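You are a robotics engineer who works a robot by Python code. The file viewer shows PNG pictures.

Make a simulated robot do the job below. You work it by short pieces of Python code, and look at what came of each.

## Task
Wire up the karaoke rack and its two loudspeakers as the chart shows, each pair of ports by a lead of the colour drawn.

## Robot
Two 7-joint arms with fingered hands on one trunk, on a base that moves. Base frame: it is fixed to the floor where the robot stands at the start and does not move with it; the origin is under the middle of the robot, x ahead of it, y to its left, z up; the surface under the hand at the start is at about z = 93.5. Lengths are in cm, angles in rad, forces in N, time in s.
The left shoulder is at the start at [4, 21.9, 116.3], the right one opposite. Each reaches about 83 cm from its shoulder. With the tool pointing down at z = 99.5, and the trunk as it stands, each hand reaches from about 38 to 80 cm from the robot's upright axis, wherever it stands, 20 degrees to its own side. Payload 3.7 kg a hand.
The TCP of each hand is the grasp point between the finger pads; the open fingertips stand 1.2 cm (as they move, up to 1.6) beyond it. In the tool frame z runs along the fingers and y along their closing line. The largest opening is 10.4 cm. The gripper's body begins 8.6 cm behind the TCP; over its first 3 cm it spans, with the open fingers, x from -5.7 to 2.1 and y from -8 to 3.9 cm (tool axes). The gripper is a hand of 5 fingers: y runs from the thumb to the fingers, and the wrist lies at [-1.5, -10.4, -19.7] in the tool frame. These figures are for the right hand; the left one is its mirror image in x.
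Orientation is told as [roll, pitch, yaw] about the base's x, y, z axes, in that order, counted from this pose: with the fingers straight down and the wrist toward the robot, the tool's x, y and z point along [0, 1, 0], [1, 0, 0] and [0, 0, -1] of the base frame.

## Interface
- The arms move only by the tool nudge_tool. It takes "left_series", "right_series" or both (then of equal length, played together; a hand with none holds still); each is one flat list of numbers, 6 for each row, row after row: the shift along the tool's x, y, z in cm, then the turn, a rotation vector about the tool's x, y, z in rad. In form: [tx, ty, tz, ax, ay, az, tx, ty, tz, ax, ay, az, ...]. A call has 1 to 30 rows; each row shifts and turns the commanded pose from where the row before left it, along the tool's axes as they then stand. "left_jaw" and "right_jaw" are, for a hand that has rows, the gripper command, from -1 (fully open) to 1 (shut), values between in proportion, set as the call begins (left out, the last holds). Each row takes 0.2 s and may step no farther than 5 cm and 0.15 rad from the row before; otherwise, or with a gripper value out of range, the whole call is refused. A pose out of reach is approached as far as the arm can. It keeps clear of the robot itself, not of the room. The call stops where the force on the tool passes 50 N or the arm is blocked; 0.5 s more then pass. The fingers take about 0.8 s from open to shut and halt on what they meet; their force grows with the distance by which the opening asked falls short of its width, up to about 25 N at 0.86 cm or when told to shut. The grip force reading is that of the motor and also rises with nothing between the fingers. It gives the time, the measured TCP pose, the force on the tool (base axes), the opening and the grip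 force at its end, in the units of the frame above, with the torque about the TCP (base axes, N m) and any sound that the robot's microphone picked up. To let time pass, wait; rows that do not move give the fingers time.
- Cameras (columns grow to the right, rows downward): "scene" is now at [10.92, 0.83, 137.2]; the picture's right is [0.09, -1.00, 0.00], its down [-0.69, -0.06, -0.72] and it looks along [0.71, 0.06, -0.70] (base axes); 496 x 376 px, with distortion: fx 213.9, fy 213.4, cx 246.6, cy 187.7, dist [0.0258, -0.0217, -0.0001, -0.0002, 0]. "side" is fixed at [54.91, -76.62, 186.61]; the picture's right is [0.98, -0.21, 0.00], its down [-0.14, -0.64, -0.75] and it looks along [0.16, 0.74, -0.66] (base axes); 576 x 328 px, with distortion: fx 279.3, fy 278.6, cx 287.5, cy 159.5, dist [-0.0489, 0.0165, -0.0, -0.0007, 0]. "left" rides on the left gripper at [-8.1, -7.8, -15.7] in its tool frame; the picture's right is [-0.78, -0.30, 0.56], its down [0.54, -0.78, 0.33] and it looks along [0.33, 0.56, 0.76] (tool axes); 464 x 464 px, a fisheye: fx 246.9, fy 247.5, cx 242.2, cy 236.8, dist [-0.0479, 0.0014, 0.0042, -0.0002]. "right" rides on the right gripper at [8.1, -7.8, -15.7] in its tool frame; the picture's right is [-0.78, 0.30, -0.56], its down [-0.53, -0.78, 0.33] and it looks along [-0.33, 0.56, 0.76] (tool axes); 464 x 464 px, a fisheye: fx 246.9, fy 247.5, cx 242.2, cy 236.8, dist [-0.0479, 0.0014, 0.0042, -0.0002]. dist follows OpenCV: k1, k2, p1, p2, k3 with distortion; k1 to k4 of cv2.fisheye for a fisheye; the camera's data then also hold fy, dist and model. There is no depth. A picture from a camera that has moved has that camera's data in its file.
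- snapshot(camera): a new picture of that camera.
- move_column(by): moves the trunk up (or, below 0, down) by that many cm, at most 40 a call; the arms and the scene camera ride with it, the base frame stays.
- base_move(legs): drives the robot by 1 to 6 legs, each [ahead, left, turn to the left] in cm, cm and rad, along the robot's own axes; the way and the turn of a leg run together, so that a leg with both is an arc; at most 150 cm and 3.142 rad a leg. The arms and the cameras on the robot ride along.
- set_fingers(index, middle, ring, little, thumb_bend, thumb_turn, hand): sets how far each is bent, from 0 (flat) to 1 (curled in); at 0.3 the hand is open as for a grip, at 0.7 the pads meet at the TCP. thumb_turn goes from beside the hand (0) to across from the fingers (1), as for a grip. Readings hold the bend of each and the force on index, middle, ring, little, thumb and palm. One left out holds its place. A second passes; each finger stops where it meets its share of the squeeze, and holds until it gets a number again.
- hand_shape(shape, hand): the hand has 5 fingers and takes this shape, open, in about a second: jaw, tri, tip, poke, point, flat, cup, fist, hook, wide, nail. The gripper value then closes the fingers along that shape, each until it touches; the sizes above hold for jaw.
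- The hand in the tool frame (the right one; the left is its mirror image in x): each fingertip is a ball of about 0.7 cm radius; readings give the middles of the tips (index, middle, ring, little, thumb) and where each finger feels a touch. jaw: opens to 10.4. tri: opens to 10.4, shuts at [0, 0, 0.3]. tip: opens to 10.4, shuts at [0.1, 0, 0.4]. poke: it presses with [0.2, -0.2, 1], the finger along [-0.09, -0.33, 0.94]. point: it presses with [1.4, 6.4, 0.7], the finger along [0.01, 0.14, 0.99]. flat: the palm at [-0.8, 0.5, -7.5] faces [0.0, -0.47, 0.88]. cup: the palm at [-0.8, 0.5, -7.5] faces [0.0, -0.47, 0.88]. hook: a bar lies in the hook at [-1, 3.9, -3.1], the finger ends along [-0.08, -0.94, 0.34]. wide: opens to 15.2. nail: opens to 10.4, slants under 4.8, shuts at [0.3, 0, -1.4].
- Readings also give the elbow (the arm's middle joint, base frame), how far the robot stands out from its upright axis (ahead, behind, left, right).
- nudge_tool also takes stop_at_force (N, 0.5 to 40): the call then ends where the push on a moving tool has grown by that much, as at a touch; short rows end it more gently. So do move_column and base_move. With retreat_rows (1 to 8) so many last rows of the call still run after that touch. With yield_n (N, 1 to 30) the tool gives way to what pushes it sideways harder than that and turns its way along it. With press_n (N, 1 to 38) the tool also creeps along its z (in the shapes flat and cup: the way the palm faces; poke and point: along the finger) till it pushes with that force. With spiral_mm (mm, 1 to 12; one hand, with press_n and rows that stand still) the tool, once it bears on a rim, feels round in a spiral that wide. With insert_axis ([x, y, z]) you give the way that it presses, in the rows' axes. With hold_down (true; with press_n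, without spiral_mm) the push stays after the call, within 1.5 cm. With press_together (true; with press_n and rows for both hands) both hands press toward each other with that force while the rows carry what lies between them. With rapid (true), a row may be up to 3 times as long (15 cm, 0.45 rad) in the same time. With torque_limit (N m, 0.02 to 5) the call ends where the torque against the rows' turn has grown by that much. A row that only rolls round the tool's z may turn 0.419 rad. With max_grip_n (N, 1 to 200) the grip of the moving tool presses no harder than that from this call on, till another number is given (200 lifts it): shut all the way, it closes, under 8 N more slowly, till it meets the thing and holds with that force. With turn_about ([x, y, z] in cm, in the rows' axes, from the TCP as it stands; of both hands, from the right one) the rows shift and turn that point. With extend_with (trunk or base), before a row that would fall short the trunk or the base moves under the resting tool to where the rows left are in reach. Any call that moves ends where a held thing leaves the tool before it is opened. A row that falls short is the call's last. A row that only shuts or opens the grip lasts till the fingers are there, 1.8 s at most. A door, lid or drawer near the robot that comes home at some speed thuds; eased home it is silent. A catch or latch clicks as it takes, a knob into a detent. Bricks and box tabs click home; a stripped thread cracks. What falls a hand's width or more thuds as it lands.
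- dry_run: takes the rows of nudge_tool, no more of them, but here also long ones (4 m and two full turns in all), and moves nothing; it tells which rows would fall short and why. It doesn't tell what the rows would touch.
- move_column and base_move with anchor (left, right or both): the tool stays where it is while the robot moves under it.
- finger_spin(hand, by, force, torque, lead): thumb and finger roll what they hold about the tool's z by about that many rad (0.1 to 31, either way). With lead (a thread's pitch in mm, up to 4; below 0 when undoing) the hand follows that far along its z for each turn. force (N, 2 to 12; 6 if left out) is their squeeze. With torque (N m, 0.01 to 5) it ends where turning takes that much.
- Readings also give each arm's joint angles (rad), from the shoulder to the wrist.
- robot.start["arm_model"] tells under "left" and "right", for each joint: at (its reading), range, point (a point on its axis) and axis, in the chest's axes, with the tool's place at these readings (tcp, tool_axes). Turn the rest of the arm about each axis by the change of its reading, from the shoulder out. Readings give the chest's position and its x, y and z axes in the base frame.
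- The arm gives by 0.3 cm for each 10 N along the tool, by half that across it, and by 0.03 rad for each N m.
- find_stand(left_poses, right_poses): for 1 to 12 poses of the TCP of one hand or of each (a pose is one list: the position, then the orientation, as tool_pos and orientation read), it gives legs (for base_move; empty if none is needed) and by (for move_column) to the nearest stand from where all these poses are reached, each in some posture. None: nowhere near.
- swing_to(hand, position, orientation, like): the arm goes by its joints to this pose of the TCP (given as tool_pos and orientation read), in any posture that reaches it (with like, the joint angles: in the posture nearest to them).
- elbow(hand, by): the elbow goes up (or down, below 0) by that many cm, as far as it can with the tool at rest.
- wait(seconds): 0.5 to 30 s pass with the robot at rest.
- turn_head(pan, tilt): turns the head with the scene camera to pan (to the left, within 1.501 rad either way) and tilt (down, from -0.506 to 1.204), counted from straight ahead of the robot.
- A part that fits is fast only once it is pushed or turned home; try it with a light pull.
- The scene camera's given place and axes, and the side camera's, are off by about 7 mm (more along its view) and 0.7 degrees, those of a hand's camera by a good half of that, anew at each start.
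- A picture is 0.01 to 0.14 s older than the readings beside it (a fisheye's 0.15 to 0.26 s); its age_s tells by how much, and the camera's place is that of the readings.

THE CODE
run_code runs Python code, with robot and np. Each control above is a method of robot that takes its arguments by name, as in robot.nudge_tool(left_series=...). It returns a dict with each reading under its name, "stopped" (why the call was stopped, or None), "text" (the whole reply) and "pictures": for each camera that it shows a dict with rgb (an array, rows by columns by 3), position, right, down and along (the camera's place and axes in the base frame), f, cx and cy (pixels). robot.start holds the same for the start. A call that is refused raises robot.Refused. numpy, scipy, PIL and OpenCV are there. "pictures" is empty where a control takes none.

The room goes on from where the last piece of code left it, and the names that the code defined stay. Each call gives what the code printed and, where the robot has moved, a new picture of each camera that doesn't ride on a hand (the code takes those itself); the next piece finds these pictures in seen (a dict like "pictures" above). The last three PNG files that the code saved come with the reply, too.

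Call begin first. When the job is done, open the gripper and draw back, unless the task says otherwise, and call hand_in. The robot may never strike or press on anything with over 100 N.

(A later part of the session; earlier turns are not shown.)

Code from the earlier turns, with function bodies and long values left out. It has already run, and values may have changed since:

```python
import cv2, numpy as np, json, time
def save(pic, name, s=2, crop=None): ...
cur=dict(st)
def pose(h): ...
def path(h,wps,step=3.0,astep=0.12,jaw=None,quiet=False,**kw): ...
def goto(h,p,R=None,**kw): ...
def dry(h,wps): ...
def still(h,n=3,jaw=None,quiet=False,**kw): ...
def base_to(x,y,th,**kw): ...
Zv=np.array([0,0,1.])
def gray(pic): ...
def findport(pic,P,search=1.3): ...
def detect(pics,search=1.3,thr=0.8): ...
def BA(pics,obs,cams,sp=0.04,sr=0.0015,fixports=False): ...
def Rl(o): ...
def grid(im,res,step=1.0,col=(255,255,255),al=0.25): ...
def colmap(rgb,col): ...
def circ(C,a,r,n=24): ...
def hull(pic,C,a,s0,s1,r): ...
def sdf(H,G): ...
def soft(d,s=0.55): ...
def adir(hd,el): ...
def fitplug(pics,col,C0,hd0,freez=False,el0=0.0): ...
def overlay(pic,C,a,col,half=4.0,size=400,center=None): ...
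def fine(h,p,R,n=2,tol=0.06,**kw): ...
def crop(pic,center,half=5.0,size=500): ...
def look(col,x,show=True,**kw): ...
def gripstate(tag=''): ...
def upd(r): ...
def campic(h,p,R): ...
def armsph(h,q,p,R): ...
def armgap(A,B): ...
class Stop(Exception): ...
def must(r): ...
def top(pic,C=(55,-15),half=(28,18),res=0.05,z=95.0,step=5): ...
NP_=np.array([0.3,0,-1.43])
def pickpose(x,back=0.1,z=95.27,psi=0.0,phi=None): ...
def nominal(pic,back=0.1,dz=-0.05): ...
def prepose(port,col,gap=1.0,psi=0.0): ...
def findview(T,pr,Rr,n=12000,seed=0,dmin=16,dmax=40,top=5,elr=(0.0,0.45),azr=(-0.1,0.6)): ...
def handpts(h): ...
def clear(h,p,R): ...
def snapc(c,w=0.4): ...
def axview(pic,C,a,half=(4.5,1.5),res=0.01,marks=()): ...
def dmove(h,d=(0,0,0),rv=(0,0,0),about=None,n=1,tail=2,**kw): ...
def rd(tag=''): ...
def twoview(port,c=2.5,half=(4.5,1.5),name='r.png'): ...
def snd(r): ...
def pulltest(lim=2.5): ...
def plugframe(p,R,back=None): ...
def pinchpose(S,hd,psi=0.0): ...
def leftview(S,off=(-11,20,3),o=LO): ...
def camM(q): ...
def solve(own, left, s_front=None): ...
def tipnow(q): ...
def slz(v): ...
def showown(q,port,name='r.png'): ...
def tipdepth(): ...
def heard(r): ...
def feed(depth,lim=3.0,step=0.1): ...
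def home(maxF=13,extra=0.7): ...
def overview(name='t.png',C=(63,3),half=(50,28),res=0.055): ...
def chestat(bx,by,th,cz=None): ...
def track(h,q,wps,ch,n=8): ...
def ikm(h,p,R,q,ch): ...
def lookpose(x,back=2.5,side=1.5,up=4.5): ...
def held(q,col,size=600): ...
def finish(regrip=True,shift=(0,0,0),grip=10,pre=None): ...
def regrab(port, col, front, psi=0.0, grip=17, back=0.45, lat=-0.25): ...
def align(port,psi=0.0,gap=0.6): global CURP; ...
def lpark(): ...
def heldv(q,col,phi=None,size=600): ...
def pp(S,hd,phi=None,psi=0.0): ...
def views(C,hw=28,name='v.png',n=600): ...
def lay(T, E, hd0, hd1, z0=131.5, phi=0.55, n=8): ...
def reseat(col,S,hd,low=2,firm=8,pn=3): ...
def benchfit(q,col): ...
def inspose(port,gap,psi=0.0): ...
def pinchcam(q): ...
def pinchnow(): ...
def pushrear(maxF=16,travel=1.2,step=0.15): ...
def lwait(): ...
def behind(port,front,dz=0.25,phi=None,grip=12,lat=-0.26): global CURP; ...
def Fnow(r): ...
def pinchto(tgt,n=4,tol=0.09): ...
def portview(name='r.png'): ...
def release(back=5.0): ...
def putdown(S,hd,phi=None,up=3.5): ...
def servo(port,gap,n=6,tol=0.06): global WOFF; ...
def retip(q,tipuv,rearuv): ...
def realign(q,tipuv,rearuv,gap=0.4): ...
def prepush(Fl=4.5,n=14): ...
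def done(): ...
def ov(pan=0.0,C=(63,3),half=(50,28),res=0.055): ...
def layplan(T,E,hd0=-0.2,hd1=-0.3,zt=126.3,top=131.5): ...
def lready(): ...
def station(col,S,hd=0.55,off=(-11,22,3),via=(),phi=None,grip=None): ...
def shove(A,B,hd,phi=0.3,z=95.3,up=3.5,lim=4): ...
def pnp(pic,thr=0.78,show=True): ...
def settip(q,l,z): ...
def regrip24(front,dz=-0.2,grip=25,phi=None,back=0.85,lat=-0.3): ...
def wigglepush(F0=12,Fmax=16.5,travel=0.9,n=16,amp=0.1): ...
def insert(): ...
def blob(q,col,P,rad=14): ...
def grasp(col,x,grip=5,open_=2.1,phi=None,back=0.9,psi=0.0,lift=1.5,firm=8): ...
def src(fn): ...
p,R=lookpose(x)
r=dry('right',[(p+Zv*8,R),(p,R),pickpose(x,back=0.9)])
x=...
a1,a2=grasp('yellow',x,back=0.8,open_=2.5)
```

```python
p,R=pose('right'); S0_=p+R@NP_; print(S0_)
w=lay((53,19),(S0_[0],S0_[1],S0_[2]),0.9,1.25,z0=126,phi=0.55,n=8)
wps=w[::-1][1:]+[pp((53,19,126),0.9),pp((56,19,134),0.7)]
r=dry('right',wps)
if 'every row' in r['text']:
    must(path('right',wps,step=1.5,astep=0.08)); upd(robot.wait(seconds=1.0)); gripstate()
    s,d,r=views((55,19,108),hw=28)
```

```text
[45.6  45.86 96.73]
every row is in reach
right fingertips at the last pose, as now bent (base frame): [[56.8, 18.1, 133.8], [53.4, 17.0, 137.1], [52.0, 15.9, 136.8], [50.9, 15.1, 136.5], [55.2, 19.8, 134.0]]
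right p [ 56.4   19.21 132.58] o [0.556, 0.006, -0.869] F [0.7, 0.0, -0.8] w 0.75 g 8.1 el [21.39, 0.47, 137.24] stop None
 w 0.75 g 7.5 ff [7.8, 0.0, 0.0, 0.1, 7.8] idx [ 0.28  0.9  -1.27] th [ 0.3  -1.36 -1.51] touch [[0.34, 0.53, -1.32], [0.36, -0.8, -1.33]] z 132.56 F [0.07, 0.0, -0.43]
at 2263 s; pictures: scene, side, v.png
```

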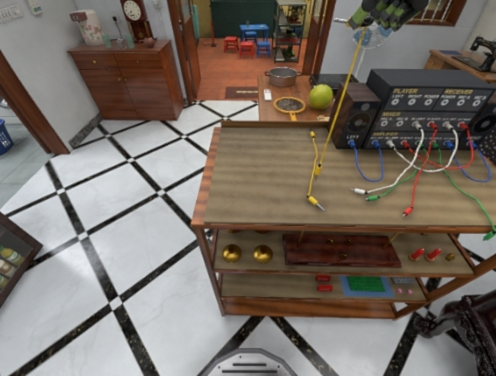

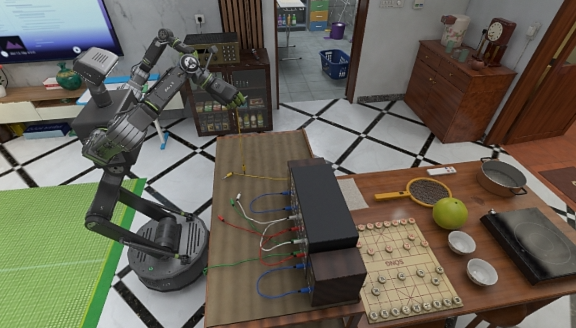

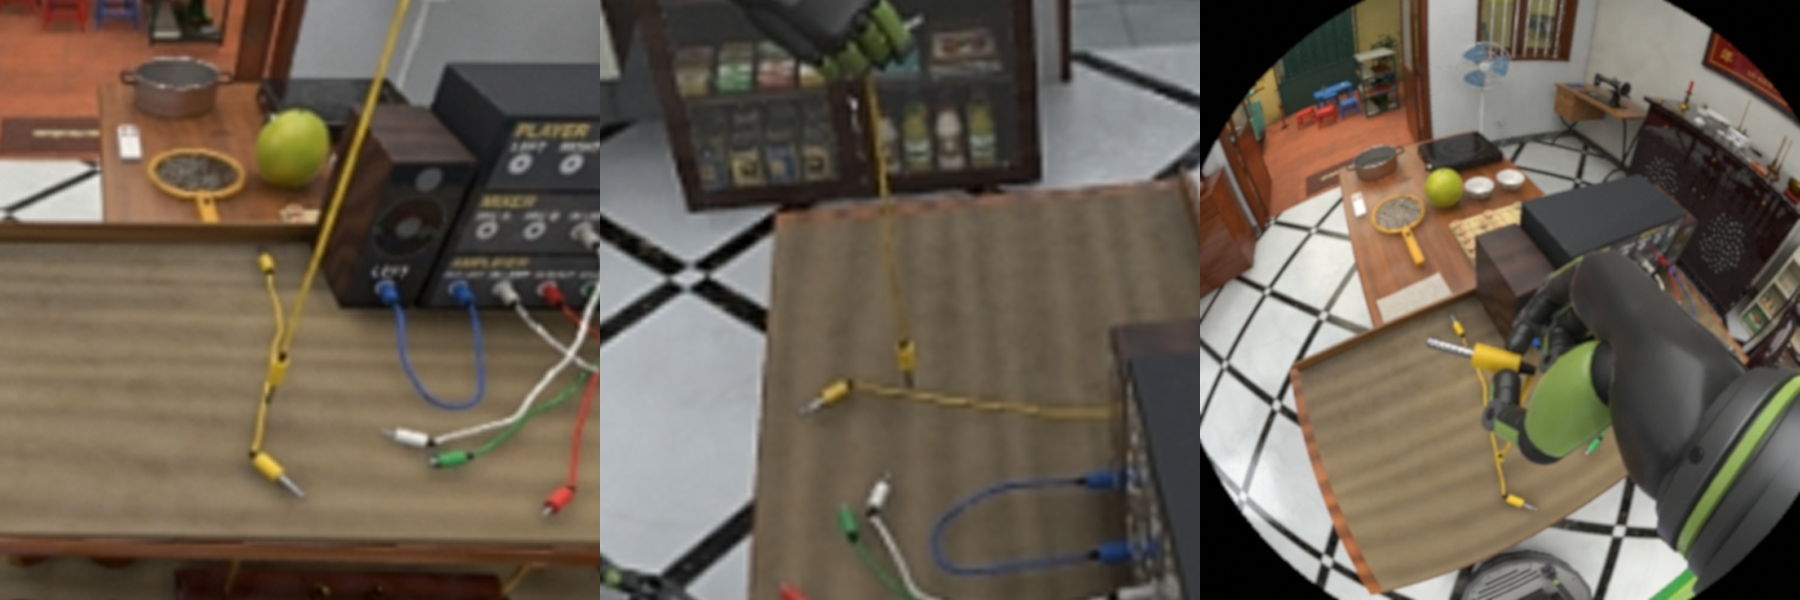

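```python
must(goto('right',*pp((62.5,15,133.5),0.3),step=0.8,astep=0.05))
base_to(4.4,19,-0.04,anchor='right'); print(cur['robot x, y, heading'])
upd(robot.turn_head(pan=-0.1,tilt=0.7)); upd(robot.wait(seconds=2.0))
wps=[pp((62.5,15,130.3),0.3),pp((62.5,14,129),0.3)]+lay((62.5,14),(59,-13,110.5),0.3,0.3,z0=128.5)
r=dry('right',wps)
if 'every row' in r['text']:
    must(path('right',wps[:2],step=0.4,astep=0.08)); 
    must(path('right',wps[2:5],step=0.8,astep=0.08)); 
    s,d,r=views((58,6,102),hw=24,name='v1.png')
    must(path('right',wps[5:],step=1.0,astep=0.08)); gripstate()
    s,d,r=views((58,0,102),hw=24)
```

```text
right p [ 63.06  15.05 132.04] o [0.548, -0.005, -1.271] F [0.1, 0.0, -0.4] w 0.75 g 8.2 el [25.38, 7.23, 137.63] stop None
base [4.44, 18.74, -0.044] None [60.3, 31.7, 61.2, 27.1]
[4.44, 18.74, -0.044]
every row is in reach
right fingertips at the last pose, as now bent (base frame): [[59.3, -13.9, 110.5], [55.8, -13.7, 113.7], [54.0, -14.1, 113.5], [52.7, -14.4, 113.3], [58.5, -11.8, 110.7]]
right p [ 63.01  14.07 127.66] o [0.551, 0.004, -1.271] F [1.0, 0.3, 0.5] w 0.75 g 7.8 el [33.11, -4.01, 138.59] stop None
right p [ 60.98  -0.89 124.2 ] o [0.549, -0.009, -1.272] F [-0.7, -0.1, 0.5] w 0.75 g 7.9 el [30.1, -18.26, 136.75] stop None
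right p [ 59.51 -12.73 109.06] o [0.551, 0.003, -1.274] F [0.1, -0.6, 0.4] w 0.66 g 7.6 el [25.37, -27.79, 128.47] stop None
 w 0.66 g 7.6 ff [7.8, 0.0, 0.0, 0.1, 7.7] idx [ 0.28  0.9  -1.27] th [ 0.3  -1.36 -1.51] touch [[0.33, 0.5, -1.3], [0.32, -0.84, -1.28]] z 109.06 F [0.11, -0.09, -0.1]
at 2288 s; pictures: scene, side, v1.png, v.png
```

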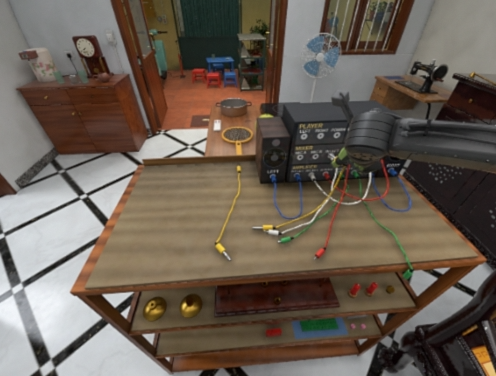

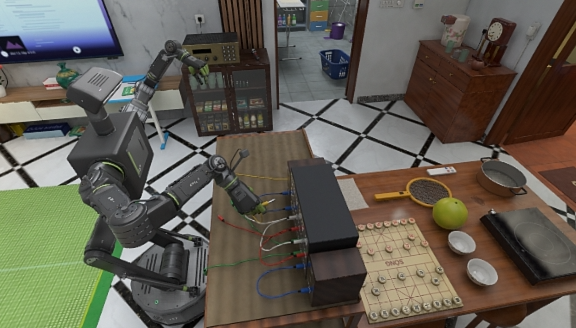

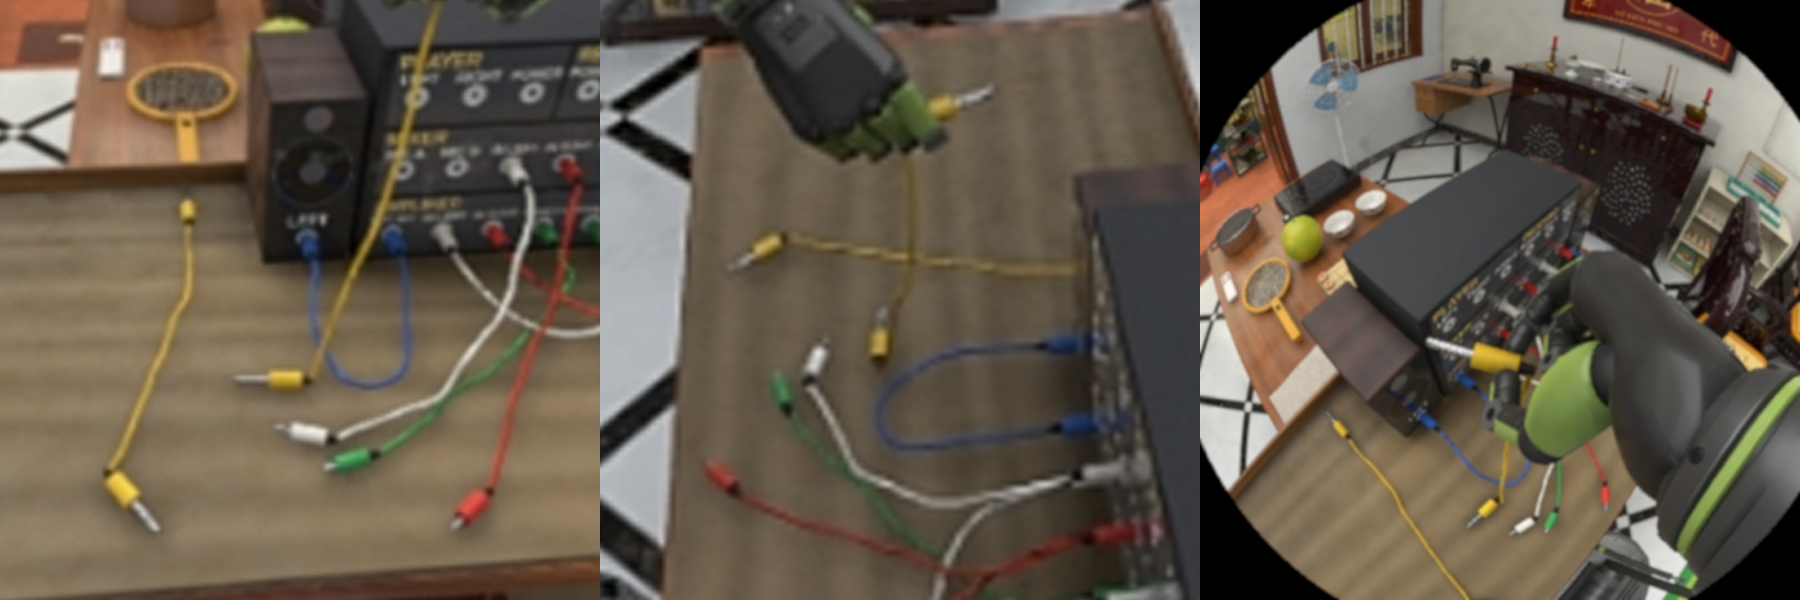

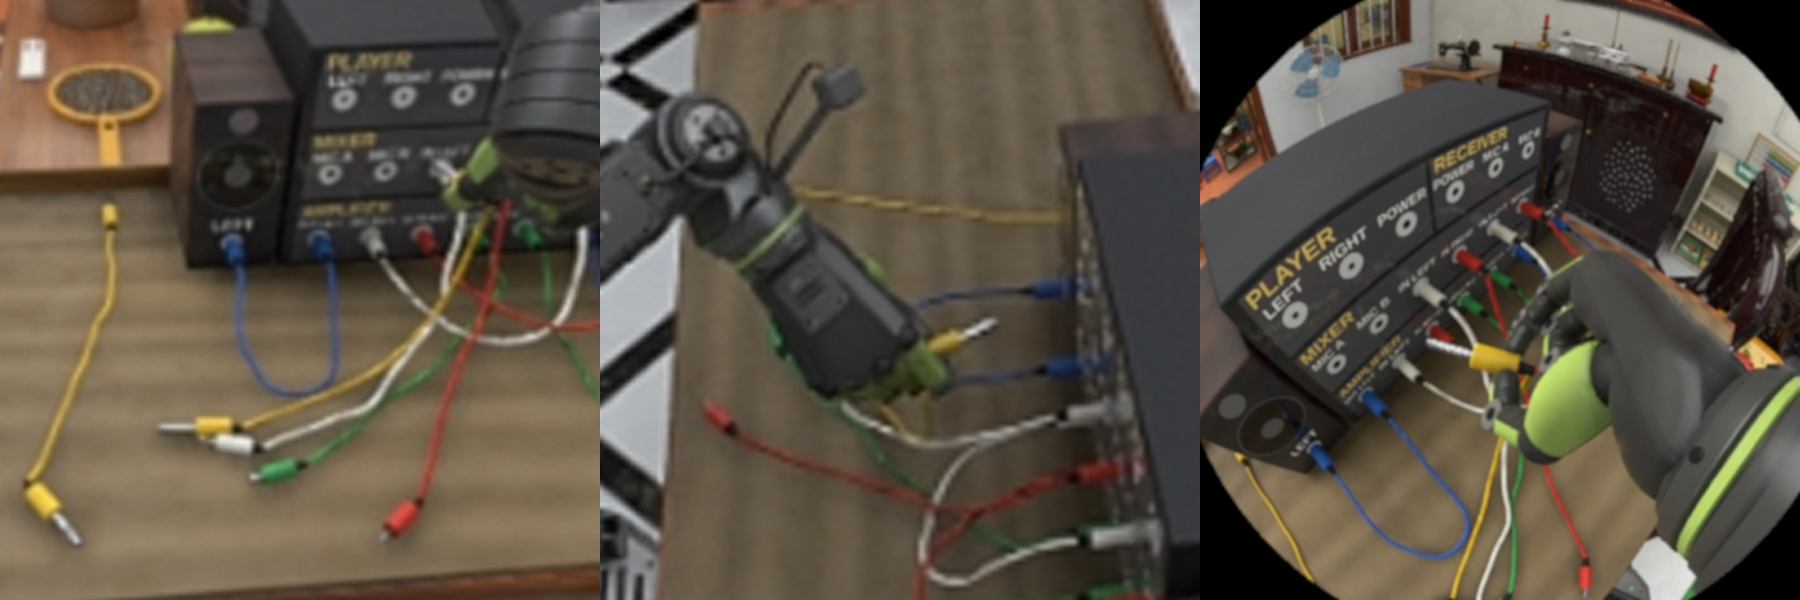

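```python
lready(); station('yellow',(59.5,-13,110),hd=0.4)
```

```text
dist 25.1 M [[0.9, -0.43], [-0.13, 0.99]]
station w 0.66 g 8.0 ff [7.9, 0.1, 0.0, 0.0, 7.7] idx [ 0.28  0.9  -1.27] th [ 0.3  -1.36 -1.51] touch [[0.39, 0.42, -1.35], [0.27, -0.79, -1.37]] z 108.52 F [-0.16, 0.22, 0.02]
at 2299 s; pictures: scene, side, insp.png
```

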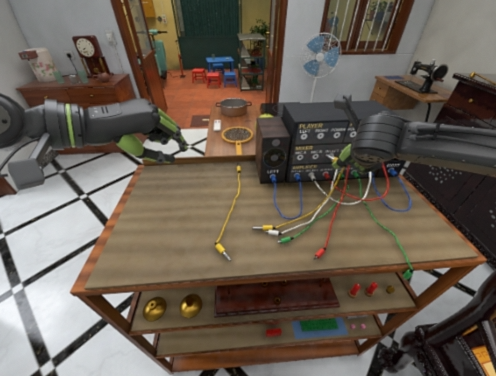

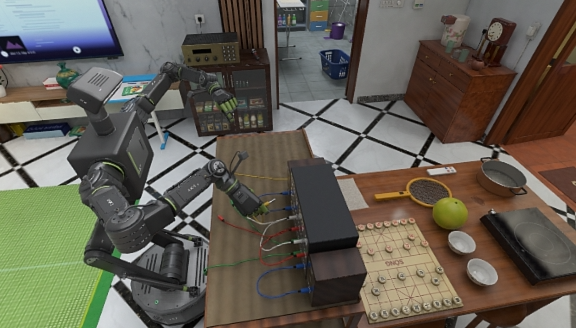

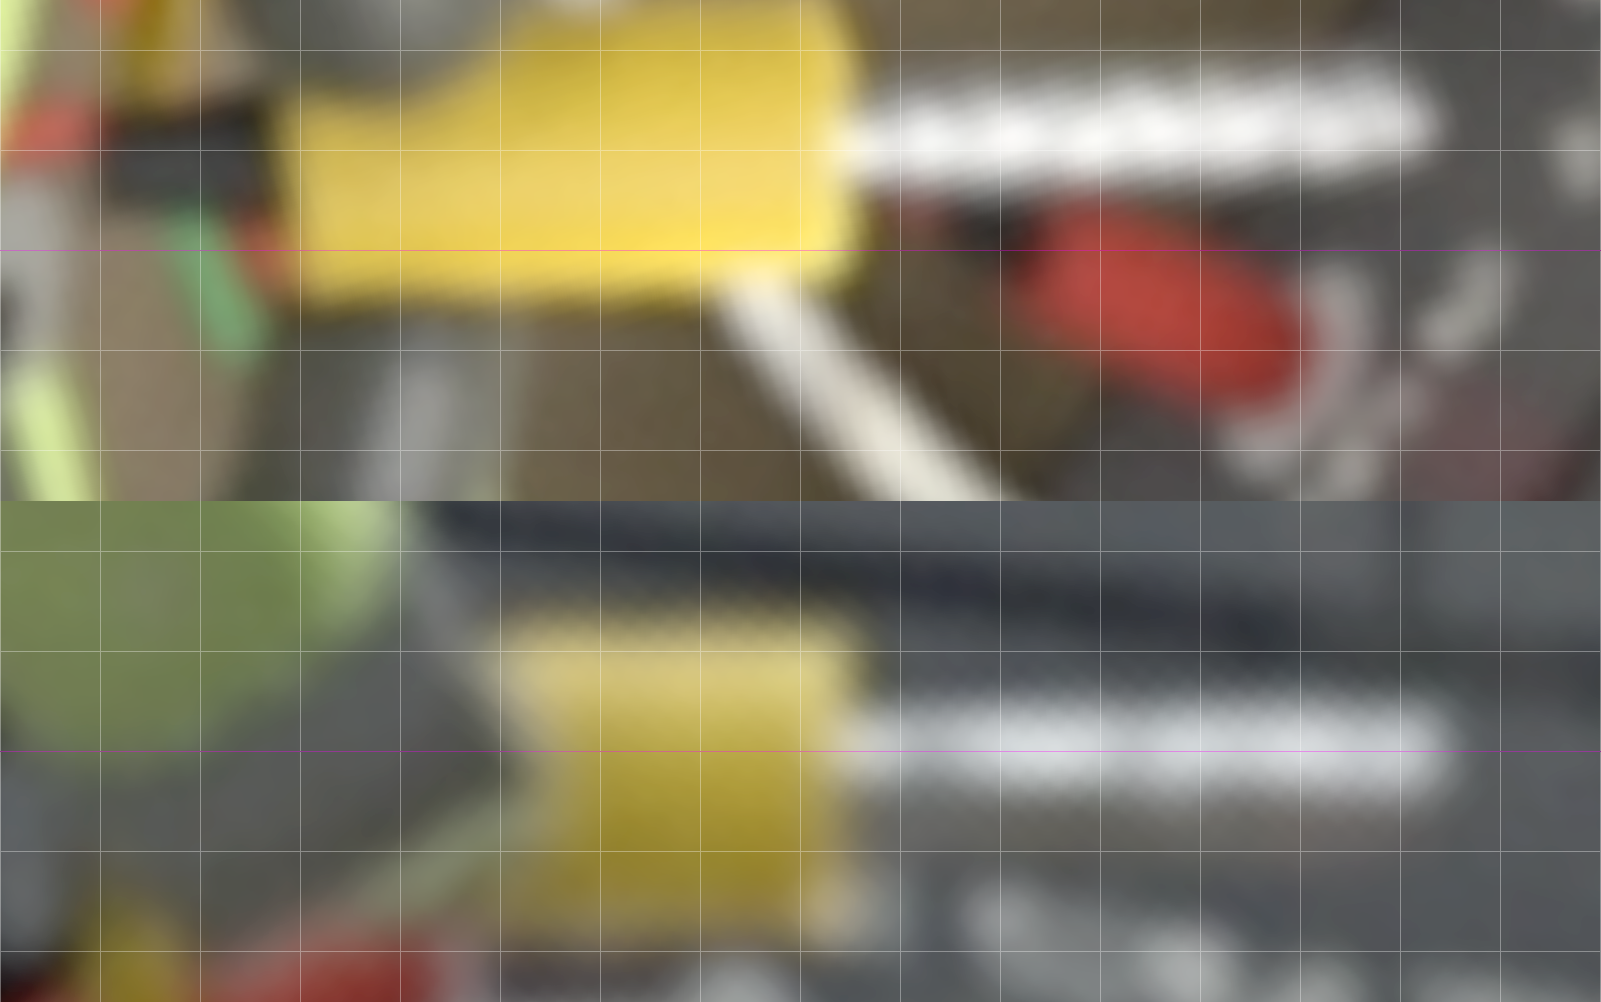

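```python
solve([(567,155),(1440,113)],[(575,780),(1450,779)])
q,e=align('M2',gap=0.5)
```

```text
in hand: centre [ 0.32  0.48 -0.08] dir [0.998, 0.057, 0.009] tip [ 4.66  0.73 -0.04]
clear (1.2, 10.0)
 tip [-1.22 -0.23 -0.2 ] by readings [-1.    0.01 -0.15] dir [-0.001, -0.004] 8
 tip [-0.54 -0.    0.01] by readings [-0.26  0.29  0.13] dir [-0.001, -0.004] 7
 w 0.66 g 8.1 ff [7.9, 0.0, 0.0, 0.1, 7.6] idx [ 0.28  0.9  -1.27] th [ 0.3  -1.36 -1.51] touch [[0.4, 0.55, -1.28], [0.32, -0.82, -1.28]] z 103.97 F [-0.06, -0.06, -0.48]
at 2303 s; pictures: scene, side, al.png
```

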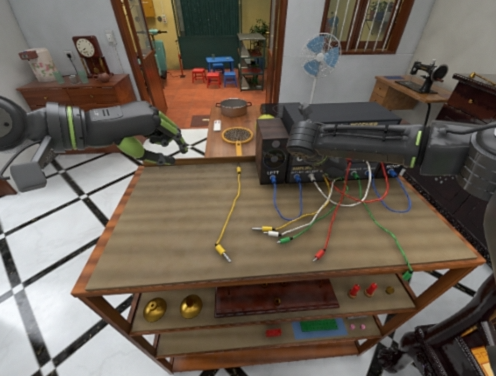

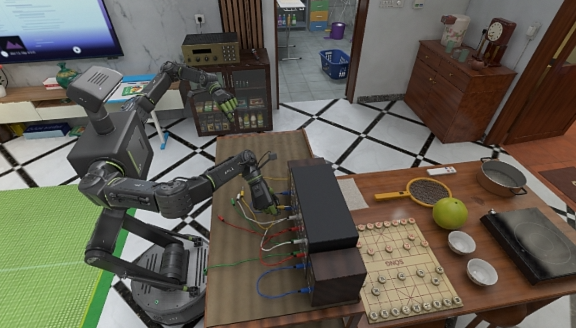

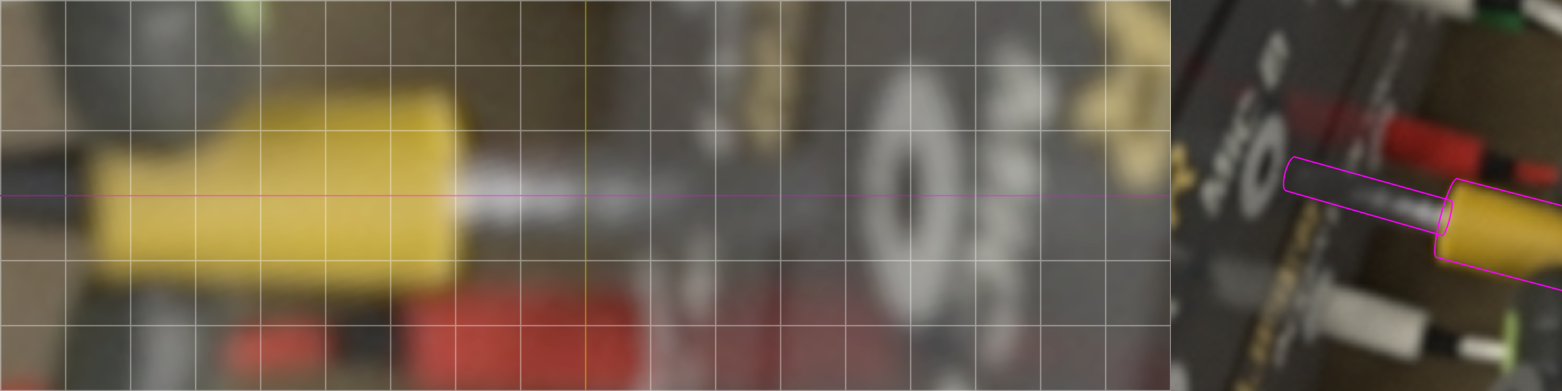

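```python
ok=insert(); print(ok)
```

```text
feed [ 0.97 -0.07 -0.19] F [-0.81 -0.52 -0.15] stopped
  pre [ 1.26  0.01 -0.1 ] F [-3.56 -0.42 -0.24] g 22.3
  pre [ 1.63  0.05 -0.01] F [-3.   -0.62  0.06] g 22.3
  pre [ 1.84  0.02 -0.02] F [-4.19 -0.75  0.5 ] g 22.3
  pre [ 2.11 -0.02 -0.11] F [-7.74 -0.68  0.19] g 21.6
  pinch [-3.25 -0.09 -0.13] readings [-2.74 -0.1  -0.02]
  pinch [-2.91 -0.22 -0.07] readings [-2.46 -0.28 -0.06]
  pinch [-3.03 -0.37  0.2 ] readings [-2.48 -0.37  0.16]
  pinch [-2.95 -0.31 -0.02] readings [-2.57 -0.3  -0.  ]
regrip w 0.63 g 25.1 ff [23.3, 0.0, 0.0, 0.0, 23.8] idx [ 0.41  1.01 -1.28] th [ 0.32 -1.44 -1.46] touch [[0.4, 0.5, -1.35], [0.34, -0.81, -1.49]] z 103.64 F [-0.26, 0.76, 0.61]
   [0.22 0.   0.09] t 0.02 F [-3.1   0.51  0.18]
   [0.22 0.   0.  ] t 0.18 F [-7.    0.28  0.08]
   [0.22 0.   0.  ] t 0.26 F [-11.12   0.37  -0.68]
   [0.12 0.   0.  ] t 0.51 F [-9.31 -0.14 -0.69]
   [0.19 0.   0.  ] t 0.54 F [-10.53   1.17  -1.23]
   [0.14 0.09 0.  ] t 0.81 F [-8.77 -0.5  -1.25]
   [0.21 0.   0.  ] t 1.05 F [-9.22  0.05 -1.63]
   SOUND ['heard: snap']
   [ 0.19 -0.   -0.09] t 1.16 F [-9.02 -0.3   0.96]
pull s,l,z [-1.09 -0.25 -1.61] rot [-0.002, -0.054, -0.003] F [2.71, -1.64, -0.22] None
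open w 1.91 g 0.0 ff [0.0, 1.4, 0.0, 0.0, 0.1] idx [ 0.29  1.71 -1.4 ] th [ 0.27 -1.84 -1.52] touch [[-0.95, 0.08, -2.42]] z 103.8 F [-0.46, -0.22, -0.01]
pinch [-7.67 -0.29  2.66] [-7.29 -0.25  2.64] (7, array([-0.35, -0.01]), np.float64(0.07))
True
at 2343 s; pictures: scene, side, r.png
```

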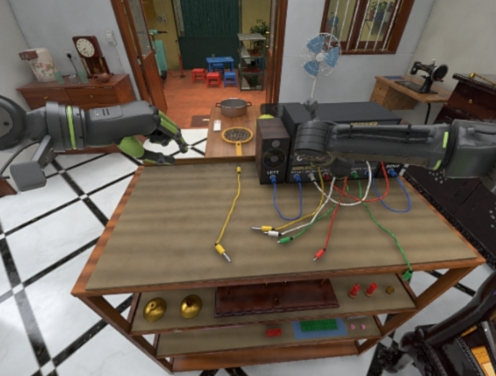

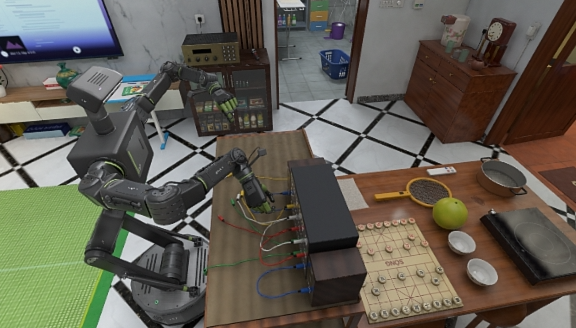

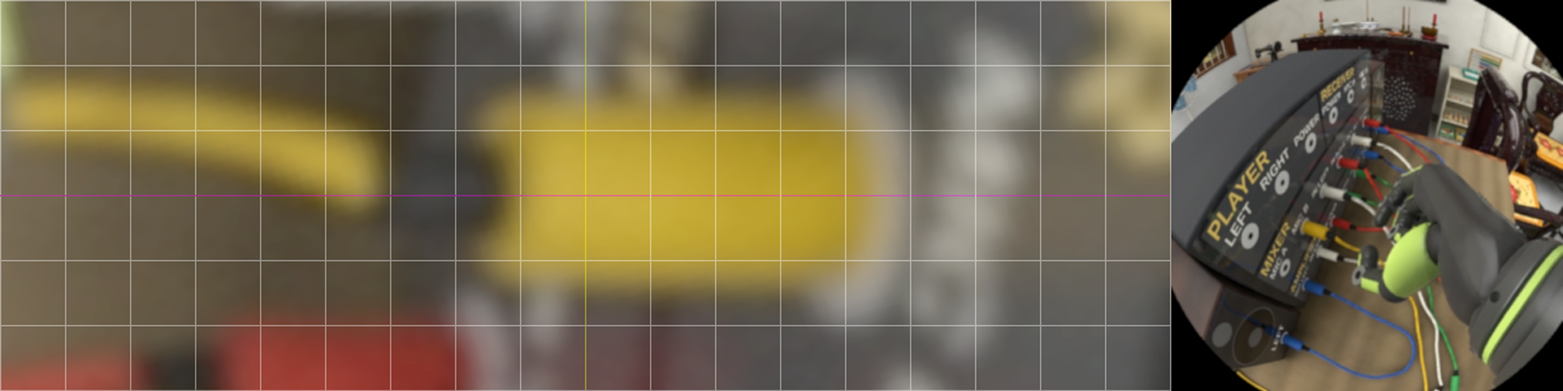

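```python
must(path('right',[pp((57,-12,114),0.1),pp((48,-28,116),0.4)],step=2.5,quiet=True)); lpark()
q=ov(0.0,C=(58,4),half=(32,22),res=0.04)
```

```text
at 2350 s; pictures: scene, side, t.png
```

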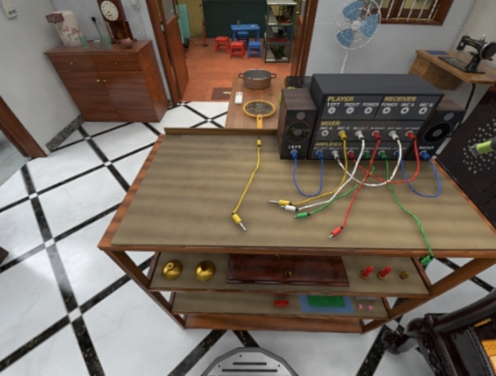

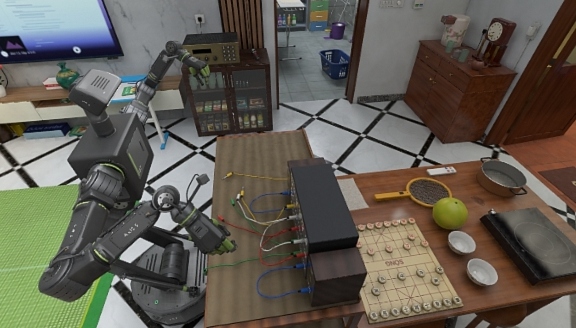

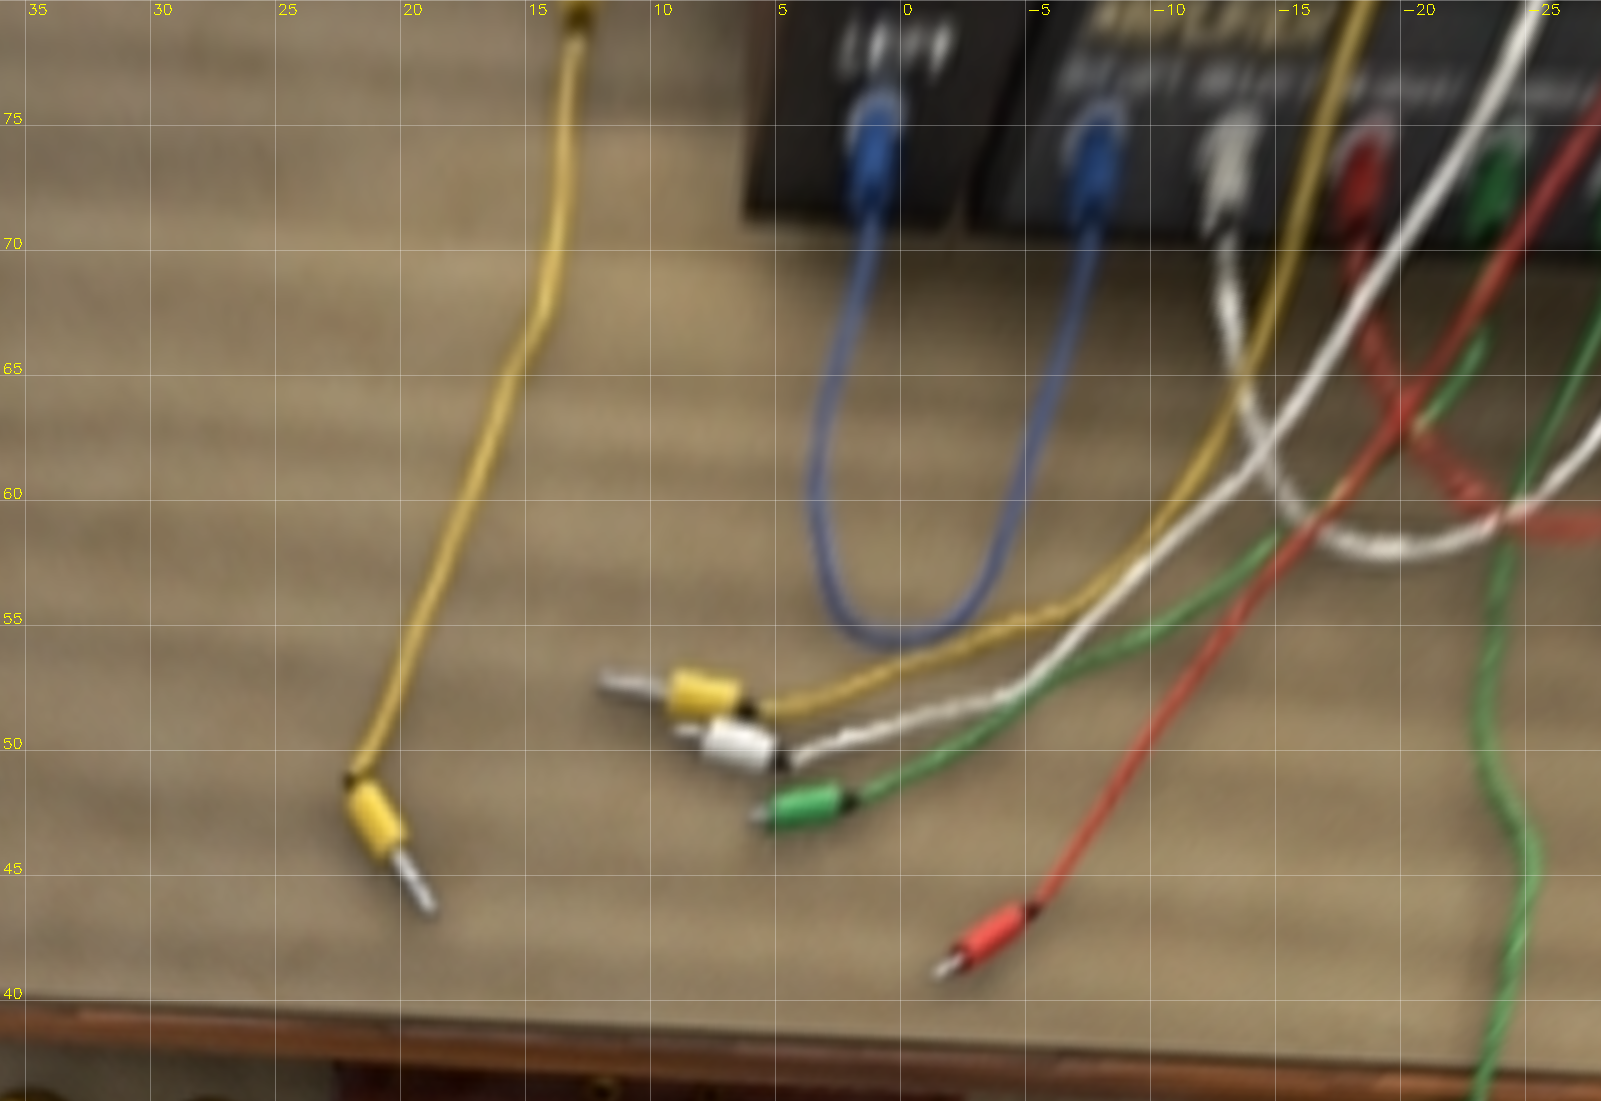

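```python
must(path('right',[pp((50,-10,116),0.9),pp((51,3,108),1.4)],step=3,quiet=True))
x=look('yellow',np.array([52.3,7.8,95.2,1.43,0]),back=0.0)
```

```text
plug [52.08  8.02 95.25  1.43  0.  ] 0.14
at 2356 s; pictures: scene, side, look.png
```

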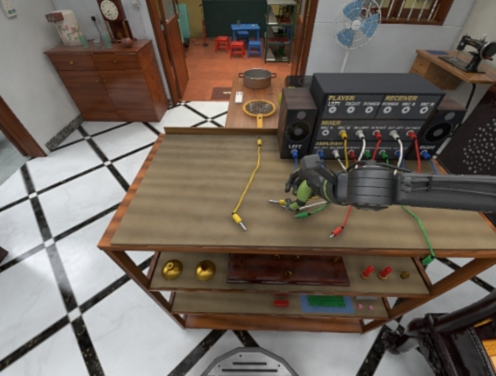

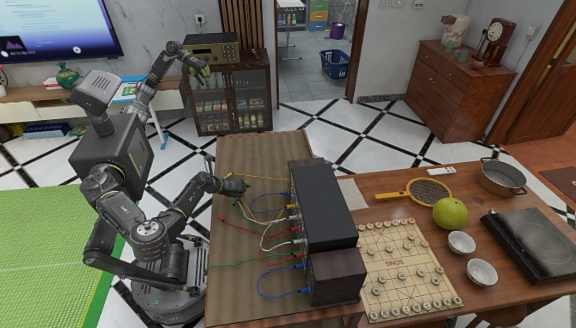

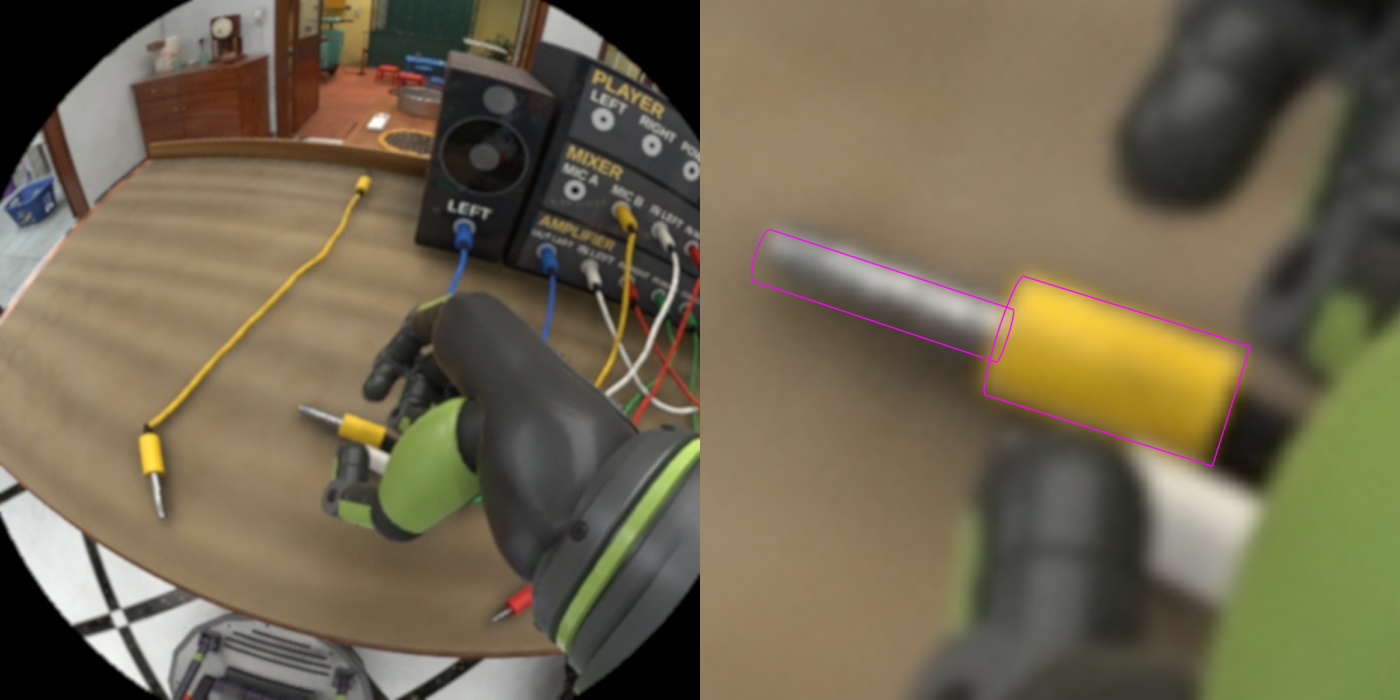

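```python
def pinmove(x,dest,fw=3.2,phi=0.3,hd2=None,lift=0.35,z=95.3):
    p,R=pickpose(x,back=-fw,phi=phi,z=z)
    must(goto('right',p+[0,0,2.5],R,quiet=True,jaw=1-1.6/5.2,step=1.5,stop_at_force=6))
    fine('right',p+[0,0,1.2],R,n=2,tol=0.1)
    r=goto('right',p,R,step=0.2,stop_at_force=3,quiet=True); print('down',pose('right')[0]-p,r['stopped'])
    still('right',7,jaw=1,max_grip_n=5,quiet=True); gripstate('pin')
    hd2=x[3] if hd2 is None else hd2
    p0,_=pose('right'); goto('right',p0+Zv*lift,R,step=0.2,quiet=True)
    S=np.r_[dest[:2],z]+adir(hd2,0)*fw
    r=goto('right',*pp(S+Zv*lift,hd2,phi),step=0.5,astep=0.06,quiet=True,stop_at_force=4); print(r['stopped'])
    p0,R=pose('right'); goto('right',p0-Zv*lift,R,step=0.15,quiet=True,stop_at_force=3)
    still('right',3,jaw=1-2.0/5.2,quiet=True); p0,R=pose('right'); must(goto('right',p0+Zv*3.5,R,step=1.0,quiet=True))
    return np.array([dest[0],dest[1],95.2,hd2,0])
x=pinmove(x,(57.5,10.0),hd2=1.3)
x=look('yellow',x)
```

```text
down [-0.    0.   -0.03] None
pin w 0.15 g 4.7 ff [4.3, 0.1, 0.0, 0.0, 4.4] idx [ 0.43  0.6  -1.37] th [ 0.28 -1.11 -1.51] touch [[0.33, 0.1, -1.29], [0.31, -0.49, -1.35]] z 93.81 F [0.08, 0.12, 0.32]
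None
plug [57.33 10.01 95.25  1.14  0.  ] 0.159
at 2372 s; pictures: scene, side, look.png
```

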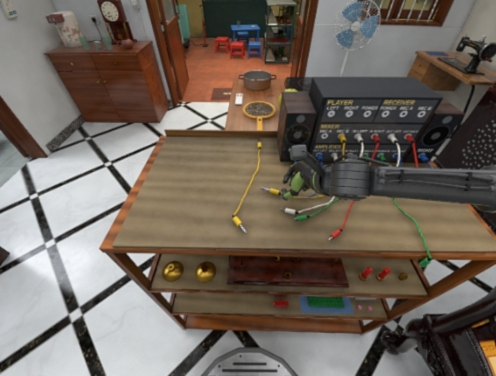

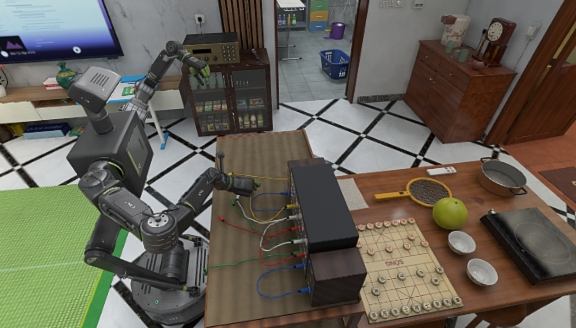

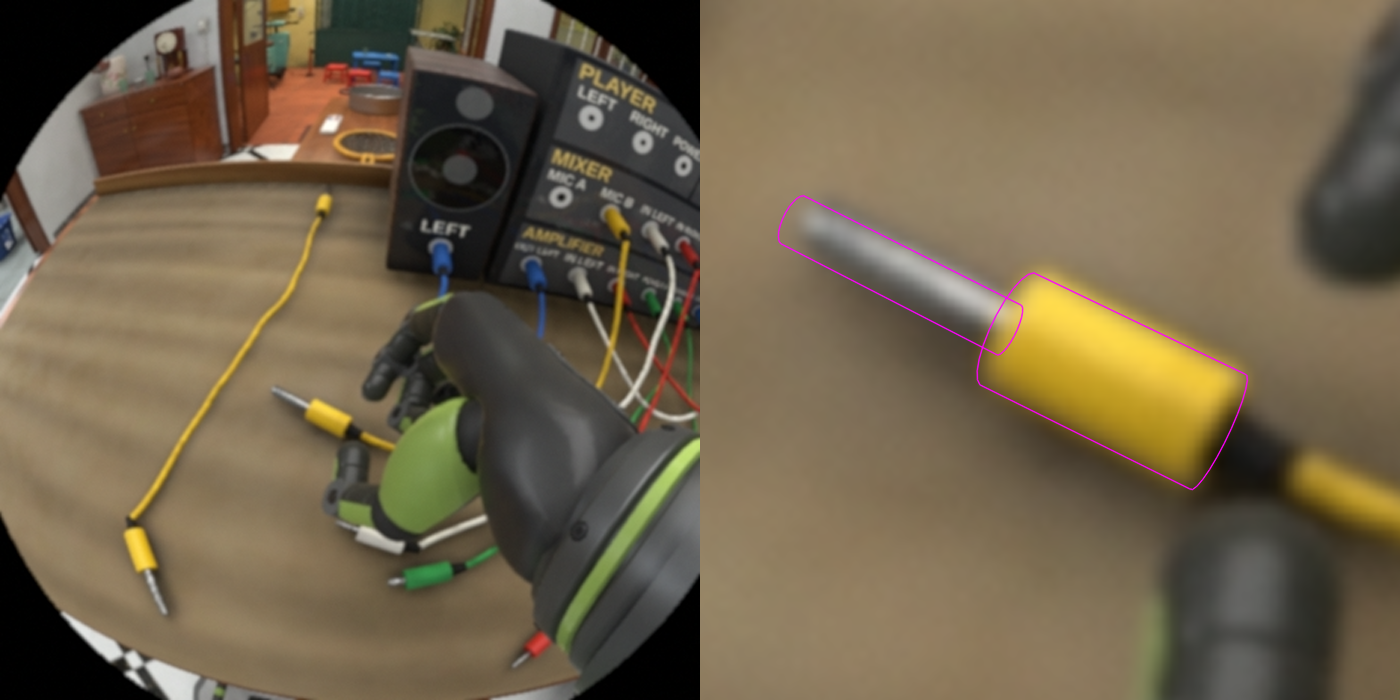

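```python
a1,a2=grasp('yellow',x,back=0.8,open_=2.5)
save(np.hstack([heldv(a1,'yellow'),heldv(a2,'yellow')]),'h.png',1)
wps=[pp((56.5,8,102),1.1),pp((55,2,111),0.8),pp((55,-10,117),0.5),pp((57,-24,116.5),0.4)]
r=dry('right',wps)
if 'every row' in r['text'] and cur['right_finger_force']>5:
    must(path('right',wps,step=1.2,astep=0.08)); gripstate()
    base_to(4.4,9.5,-0.04,anchor='right'); print(cur['robot x, y, heading'])
    s,d,r=views((60,-14,106),hw=22)
```

```text
down [-0.05 -0.04  0.47] None
pressed [-0.01 -0.    0.14] [0.0, 0.1, 0.0, 0.0, 0.0]
firm w 0.7 g 8.0 ff [8.5, 0.1, 0.1, 0.1, 8.5] idx [ 0.32  1.05 -1.29] th [ 0.33 -1.35 -1.5 ] touch [[0.29, 0.5, -1.15], [0.25, -0.86, -1.16]] z 94.0 F [-0.01, 0.14, 2.1]
lifted w 0.7 g 8.0 ff [8.4, 0.1, 0.1, 0.0, 8.3] idx [ 0.32  1.05 -1.29] th [ 0.33 -1.35 -1.5 ] touch [[0.32, 0.5, -1.07], [0.28, -0.82, -1.22]] z 95.3 F [0.24, -0.01, -0.08]
every row is in reach
right fingertips at the last pose, as now bent (base frame): [[57.4, -24.9, 116.5], [53.7, -25.1, 119.7], [52.1, -25.7, 119.5], [50.9, -26.1, 119.3], [56.4, -22.9, 116.6]]
right p [ 57.32 -23.97 115.15] o [0.556, -0.005, -1.174] F [0.3, 0.2, 0.2] w 0.7 g 7.9 el [17.47, -32.87, 124.13] stop None
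 w 0.7 g 7.9 ff [8.2, 0.0, 0.0, 0.1, 8.2] idx [ 0.32  1.05 -1.29] th [ 0.33 -1.35 -1.5 ] touch [[0.27, 0.51, -1.12], [0.29, -0.77, -1.15]] z 115.15 F [0.24, -0.01, -0.08]
base [4.21, 9.46, -0.037] None [56.0, 31.6, 60.9, 55.2]
[4.21, 9.46, -0.037]
at 2394 s; pictures: scene, side, h.png, v.png
```

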